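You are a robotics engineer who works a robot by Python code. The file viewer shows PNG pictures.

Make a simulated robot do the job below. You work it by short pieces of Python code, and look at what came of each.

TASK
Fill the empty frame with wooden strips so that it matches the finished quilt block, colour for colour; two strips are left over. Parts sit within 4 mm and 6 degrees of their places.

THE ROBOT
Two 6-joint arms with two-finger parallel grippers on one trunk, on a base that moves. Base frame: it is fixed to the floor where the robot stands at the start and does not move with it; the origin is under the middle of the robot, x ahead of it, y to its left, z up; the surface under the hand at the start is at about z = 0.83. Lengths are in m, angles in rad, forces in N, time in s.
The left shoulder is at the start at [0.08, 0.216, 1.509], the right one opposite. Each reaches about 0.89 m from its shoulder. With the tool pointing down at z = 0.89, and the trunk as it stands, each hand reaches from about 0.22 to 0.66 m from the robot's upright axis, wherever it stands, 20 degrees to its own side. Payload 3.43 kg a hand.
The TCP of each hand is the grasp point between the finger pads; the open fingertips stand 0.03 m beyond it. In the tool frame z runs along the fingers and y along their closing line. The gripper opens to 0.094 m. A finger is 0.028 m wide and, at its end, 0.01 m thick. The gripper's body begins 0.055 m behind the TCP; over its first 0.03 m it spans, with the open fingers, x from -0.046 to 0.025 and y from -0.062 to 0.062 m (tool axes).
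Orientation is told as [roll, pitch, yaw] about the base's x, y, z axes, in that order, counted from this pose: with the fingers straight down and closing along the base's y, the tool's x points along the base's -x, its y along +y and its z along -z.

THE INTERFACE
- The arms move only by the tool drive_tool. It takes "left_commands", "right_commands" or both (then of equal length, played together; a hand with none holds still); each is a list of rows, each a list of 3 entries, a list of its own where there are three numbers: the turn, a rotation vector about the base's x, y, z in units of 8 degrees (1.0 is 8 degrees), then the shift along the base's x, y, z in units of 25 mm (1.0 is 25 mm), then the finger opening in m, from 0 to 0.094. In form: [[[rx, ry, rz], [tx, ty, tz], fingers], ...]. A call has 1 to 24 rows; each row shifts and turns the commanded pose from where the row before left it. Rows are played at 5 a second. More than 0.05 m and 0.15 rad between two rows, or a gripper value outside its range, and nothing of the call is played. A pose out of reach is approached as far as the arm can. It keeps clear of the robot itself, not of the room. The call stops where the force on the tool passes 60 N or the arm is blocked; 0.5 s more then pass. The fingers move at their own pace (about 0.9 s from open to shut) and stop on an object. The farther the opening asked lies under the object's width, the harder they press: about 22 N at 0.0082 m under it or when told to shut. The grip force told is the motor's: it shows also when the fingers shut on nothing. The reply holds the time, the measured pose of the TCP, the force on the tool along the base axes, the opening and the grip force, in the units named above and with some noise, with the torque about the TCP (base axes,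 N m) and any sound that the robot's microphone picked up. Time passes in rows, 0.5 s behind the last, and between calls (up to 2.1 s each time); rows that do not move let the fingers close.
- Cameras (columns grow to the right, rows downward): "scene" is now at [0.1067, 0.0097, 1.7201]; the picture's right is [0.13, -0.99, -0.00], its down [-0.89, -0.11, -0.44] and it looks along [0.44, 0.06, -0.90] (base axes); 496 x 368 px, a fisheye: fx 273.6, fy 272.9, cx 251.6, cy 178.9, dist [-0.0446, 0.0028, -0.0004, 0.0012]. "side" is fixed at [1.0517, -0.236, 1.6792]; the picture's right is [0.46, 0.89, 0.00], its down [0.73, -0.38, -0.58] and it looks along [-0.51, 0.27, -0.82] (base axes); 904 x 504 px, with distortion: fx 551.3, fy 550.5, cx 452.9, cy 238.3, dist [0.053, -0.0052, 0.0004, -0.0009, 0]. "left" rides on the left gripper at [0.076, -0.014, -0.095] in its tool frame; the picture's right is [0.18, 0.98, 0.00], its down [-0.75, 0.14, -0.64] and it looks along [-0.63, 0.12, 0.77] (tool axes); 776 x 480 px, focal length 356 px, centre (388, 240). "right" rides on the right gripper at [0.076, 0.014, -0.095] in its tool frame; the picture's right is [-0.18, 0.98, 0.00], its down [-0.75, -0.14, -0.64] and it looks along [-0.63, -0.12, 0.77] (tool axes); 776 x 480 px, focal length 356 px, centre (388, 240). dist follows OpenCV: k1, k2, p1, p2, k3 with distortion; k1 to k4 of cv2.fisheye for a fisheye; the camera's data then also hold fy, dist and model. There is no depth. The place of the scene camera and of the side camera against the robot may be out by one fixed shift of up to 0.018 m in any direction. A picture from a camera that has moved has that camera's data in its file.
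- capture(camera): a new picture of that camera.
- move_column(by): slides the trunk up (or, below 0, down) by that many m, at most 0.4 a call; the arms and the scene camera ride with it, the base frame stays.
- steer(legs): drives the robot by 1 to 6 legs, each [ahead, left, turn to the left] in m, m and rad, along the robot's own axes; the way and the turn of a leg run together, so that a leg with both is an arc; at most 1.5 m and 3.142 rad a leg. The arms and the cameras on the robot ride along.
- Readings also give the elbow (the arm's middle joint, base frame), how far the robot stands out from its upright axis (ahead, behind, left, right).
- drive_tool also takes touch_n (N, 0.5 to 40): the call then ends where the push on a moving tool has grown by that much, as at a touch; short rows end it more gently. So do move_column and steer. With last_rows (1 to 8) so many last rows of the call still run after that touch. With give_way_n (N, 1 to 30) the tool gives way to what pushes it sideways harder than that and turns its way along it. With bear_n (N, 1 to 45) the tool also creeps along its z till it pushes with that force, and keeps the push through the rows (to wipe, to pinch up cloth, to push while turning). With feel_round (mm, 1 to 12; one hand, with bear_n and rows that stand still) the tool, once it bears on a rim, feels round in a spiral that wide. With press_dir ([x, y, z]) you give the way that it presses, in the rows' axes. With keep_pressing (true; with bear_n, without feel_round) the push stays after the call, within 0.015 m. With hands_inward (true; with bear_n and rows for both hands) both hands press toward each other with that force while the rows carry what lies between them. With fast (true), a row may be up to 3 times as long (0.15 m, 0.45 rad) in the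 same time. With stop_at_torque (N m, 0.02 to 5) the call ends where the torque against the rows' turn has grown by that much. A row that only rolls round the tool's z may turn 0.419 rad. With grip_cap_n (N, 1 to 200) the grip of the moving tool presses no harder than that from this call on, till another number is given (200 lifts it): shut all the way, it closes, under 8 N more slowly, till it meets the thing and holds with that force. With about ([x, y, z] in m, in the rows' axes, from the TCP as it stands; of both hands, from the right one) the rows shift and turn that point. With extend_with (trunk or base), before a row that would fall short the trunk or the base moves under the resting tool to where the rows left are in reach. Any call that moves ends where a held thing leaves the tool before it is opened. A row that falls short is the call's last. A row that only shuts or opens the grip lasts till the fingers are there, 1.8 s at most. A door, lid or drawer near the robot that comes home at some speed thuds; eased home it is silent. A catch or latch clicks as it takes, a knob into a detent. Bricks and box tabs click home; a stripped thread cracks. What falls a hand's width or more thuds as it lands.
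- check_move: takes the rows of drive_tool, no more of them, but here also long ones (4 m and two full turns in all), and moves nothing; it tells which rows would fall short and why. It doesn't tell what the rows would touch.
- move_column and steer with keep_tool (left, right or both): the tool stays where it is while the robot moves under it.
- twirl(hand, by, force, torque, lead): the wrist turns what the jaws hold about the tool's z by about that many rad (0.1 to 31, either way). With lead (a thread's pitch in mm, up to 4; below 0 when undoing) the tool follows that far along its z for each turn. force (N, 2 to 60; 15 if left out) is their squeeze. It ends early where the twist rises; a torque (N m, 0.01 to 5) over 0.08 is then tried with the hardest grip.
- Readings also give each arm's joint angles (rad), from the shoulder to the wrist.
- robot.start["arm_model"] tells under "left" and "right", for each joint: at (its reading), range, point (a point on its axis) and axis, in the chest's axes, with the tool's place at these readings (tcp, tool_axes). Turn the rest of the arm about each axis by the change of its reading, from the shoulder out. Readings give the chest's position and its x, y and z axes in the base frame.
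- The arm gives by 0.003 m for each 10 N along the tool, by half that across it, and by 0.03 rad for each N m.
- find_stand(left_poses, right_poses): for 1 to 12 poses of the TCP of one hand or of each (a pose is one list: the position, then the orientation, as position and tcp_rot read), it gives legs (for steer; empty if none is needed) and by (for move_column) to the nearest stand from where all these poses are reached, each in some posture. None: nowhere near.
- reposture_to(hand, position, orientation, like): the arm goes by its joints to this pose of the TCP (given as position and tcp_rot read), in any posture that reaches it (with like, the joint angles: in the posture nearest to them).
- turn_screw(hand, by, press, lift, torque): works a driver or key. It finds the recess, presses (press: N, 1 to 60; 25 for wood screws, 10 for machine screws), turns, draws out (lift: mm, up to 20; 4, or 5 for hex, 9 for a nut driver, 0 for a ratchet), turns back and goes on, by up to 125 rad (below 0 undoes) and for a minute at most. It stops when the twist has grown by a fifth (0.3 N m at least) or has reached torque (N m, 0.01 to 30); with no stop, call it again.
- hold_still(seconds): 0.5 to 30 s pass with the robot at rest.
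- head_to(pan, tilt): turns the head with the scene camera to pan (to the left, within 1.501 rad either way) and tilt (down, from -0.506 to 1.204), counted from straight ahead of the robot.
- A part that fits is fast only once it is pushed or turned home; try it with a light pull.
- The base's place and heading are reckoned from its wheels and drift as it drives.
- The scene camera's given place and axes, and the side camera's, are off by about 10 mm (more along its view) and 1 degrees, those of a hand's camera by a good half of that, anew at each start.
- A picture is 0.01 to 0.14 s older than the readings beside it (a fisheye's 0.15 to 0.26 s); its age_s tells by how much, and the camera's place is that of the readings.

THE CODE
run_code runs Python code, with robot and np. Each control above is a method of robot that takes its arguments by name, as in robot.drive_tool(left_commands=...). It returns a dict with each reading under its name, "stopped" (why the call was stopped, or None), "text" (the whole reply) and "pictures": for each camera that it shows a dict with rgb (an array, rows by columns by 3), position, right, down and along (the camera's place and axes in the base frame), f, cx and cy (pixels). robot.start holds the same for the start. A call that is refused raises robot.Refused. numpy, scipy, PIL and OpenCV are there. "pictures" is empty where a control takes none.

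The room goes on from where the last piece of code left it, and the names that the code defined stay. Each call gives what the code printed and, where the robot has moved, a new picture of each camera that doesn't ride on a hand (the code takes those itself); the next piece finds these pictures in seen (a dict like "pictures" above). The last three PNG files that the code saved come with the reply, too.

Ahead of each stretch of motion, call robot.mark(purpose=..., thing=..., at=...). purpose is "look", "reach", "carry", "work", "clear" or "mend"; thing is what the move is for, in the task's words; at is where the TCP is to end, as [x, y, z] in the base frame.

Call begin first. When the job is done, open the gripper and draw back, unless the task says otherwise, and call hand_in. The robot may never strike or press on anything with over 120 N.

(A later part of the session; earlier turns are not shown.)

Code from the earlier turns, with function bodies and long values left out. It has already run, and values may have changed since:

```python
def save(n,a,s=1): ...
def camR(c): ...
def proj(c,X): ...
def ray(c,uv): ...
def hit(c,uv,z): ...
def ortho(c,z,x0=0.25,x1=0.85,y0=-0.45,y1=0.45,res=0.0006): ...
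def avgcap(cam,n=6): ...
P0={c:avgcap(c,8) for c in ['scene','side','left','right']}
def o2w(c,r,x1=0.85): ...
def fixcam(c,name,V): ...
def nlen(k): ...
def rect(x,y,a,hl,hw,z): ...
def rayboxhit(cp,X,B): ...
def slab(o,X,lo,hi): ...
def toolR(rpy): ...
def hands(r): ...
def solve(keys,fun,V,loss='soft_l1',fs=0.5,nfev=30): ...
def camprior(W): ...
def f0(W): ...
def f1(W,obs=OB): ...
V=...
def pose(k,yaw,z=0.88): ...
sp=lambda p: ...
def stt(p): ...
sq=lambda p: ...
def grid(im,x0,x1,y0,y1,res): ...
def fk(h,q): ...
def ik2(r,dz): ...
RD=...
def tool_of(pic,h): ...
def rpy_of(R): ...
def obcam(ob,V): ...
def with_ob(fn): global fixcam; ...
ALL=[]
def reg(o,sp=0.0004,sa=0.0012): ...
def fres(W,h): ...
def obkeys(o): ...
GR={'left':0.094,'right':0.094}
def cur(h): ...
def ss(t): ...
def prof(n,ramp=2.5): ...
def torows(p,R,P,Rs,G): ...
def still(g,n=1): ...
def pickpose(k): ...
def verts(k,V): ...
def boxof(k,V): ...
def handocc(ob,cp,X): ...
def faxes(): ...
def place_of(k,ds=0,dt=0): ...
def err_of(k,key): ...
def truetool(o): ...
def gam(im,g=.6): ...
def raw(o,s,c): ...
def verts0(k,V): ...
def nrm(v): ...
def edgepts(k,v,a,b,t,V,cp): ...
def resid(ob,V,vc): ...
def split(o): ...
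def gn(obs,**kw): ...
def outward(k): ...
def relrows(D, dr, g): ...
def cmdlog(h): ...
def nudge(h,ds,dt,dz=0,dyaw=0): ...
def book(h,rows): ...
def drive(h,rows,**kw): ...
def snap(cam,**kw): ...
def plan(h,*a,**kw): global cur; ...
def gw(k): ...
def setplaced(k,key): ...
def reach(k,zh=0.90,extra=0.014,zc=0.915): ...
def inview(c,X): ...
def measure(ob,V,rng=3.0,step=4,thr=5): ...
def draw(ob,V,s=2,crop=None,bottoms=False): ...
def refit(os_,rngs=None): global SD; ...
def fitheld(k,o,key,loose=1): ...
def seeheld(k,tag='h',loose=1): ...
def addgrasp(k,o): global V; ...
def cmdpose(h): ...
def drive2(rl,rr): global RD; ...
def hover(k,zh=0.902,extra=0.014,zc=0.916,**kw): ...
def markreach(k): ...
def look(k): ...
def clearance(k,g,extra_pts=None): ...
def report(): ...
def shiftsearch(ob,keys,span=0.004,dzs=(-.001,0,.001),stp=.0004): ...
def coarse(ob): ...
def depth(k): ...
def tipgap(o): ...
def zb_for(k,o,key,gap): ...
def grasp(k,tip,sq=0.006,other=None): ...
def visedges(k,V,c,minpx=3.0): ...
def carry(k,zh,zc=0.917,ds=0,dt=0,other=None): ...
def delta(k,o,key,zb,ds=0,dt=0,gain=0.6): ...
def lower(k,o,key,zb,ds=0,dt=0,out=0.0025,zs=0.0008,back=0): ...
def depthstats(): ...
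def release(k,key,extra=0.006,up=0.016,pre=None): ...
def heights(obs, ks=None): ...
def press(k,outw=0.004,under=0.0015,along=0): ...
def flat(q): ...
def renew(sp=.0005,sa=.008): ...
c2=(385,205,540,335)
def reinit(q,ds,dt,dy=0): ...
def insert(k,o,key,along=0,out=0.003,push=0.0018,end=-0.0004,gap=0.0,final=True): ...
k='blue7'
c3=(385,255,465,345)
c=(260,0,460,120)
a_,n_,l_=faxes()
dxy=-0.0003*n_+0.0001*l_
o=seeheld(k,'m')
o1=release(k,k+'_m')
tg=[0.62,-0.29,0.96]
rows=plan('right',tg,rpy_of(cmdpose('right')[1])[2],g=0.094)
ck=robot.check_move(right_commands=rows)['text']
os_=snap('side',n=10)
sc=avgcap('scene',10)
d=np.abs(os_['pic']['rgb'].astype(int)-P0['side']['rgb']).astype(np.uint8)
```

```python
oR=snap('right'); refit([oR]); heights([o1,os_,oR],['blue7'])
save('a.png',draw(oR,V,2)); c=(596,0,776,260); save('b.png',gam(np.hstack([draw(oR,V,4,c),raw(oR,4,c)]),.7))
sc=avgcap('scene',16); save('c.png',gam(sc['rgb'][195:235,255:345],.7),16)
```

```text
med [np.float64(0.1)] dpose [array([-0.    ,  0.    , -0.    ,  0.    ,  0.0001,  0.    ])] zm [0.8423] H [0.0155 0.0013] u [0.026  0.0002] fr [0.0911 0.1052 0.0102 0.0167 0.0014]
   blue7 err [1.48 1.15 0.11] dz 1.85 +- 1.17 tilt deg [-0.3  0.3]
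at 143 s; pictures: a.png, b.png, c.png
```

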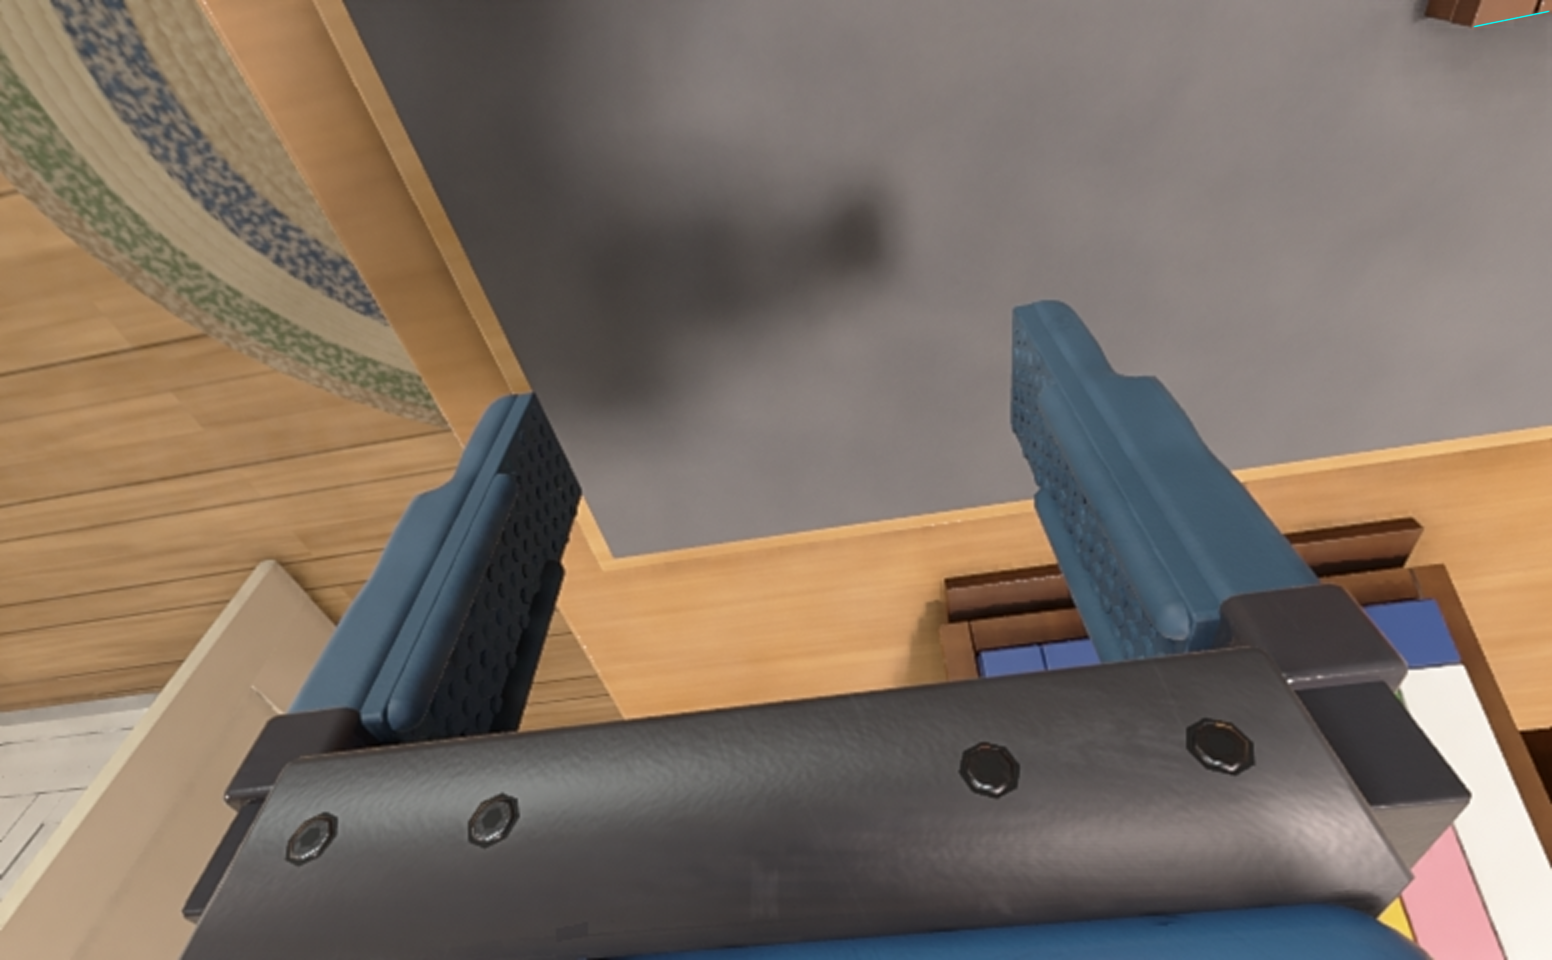

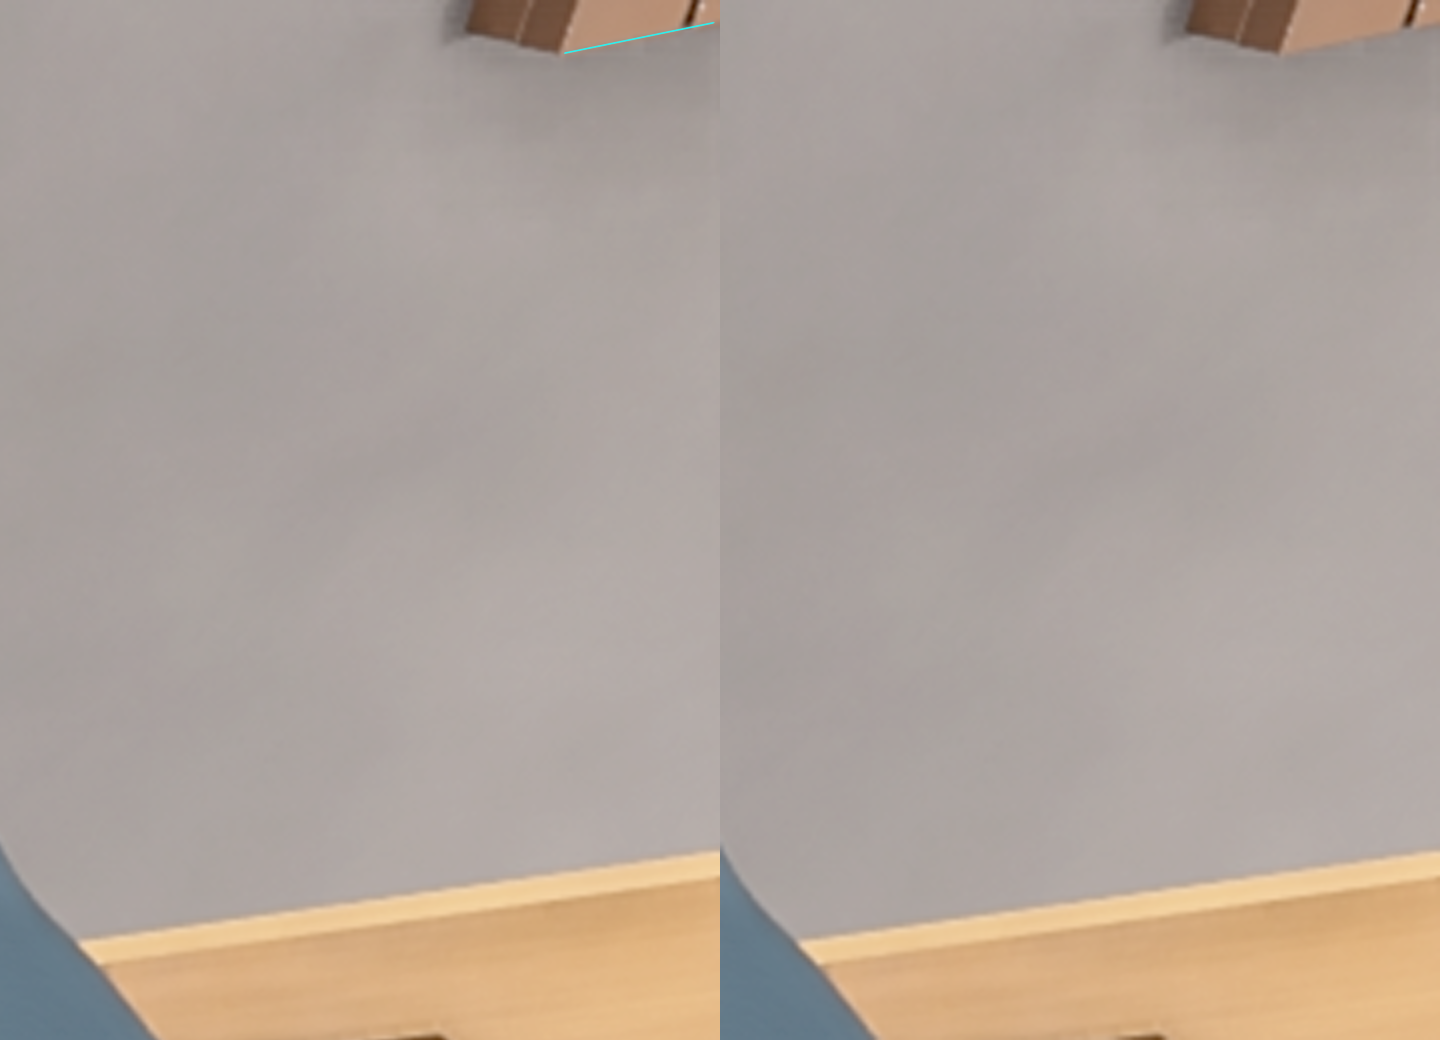

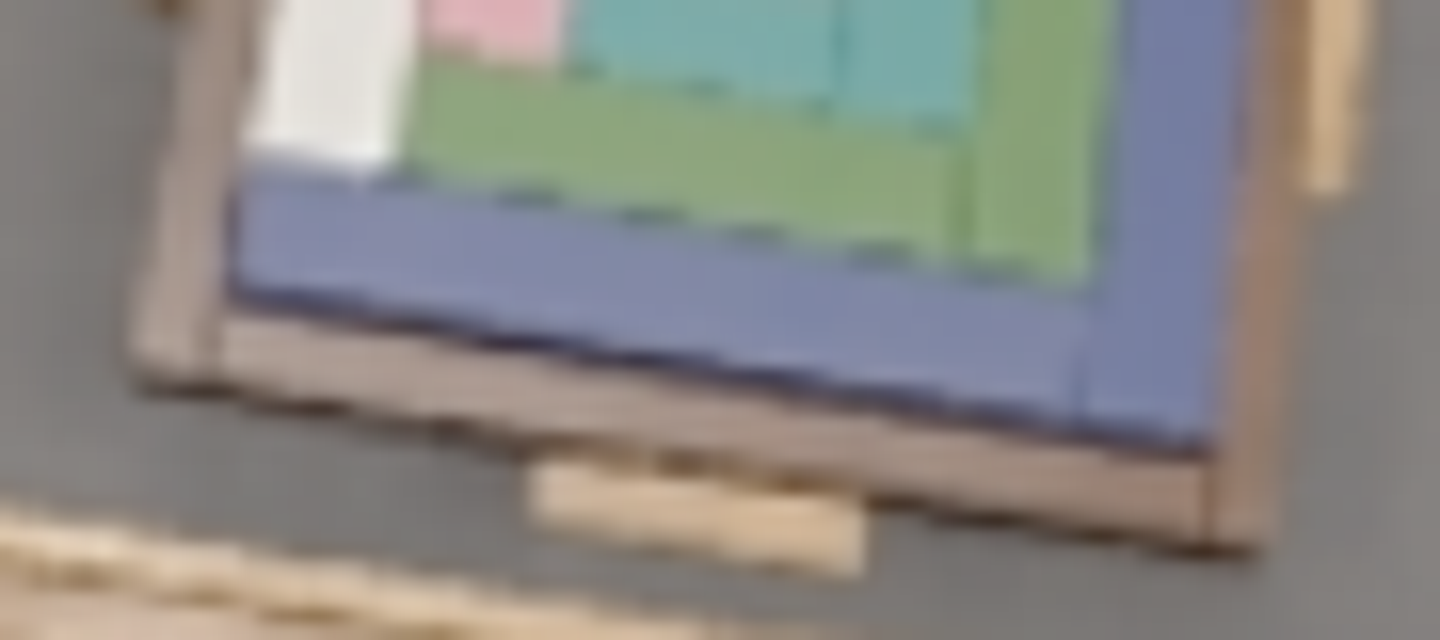

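Request:
hand_in()

```text
Handed in.
```

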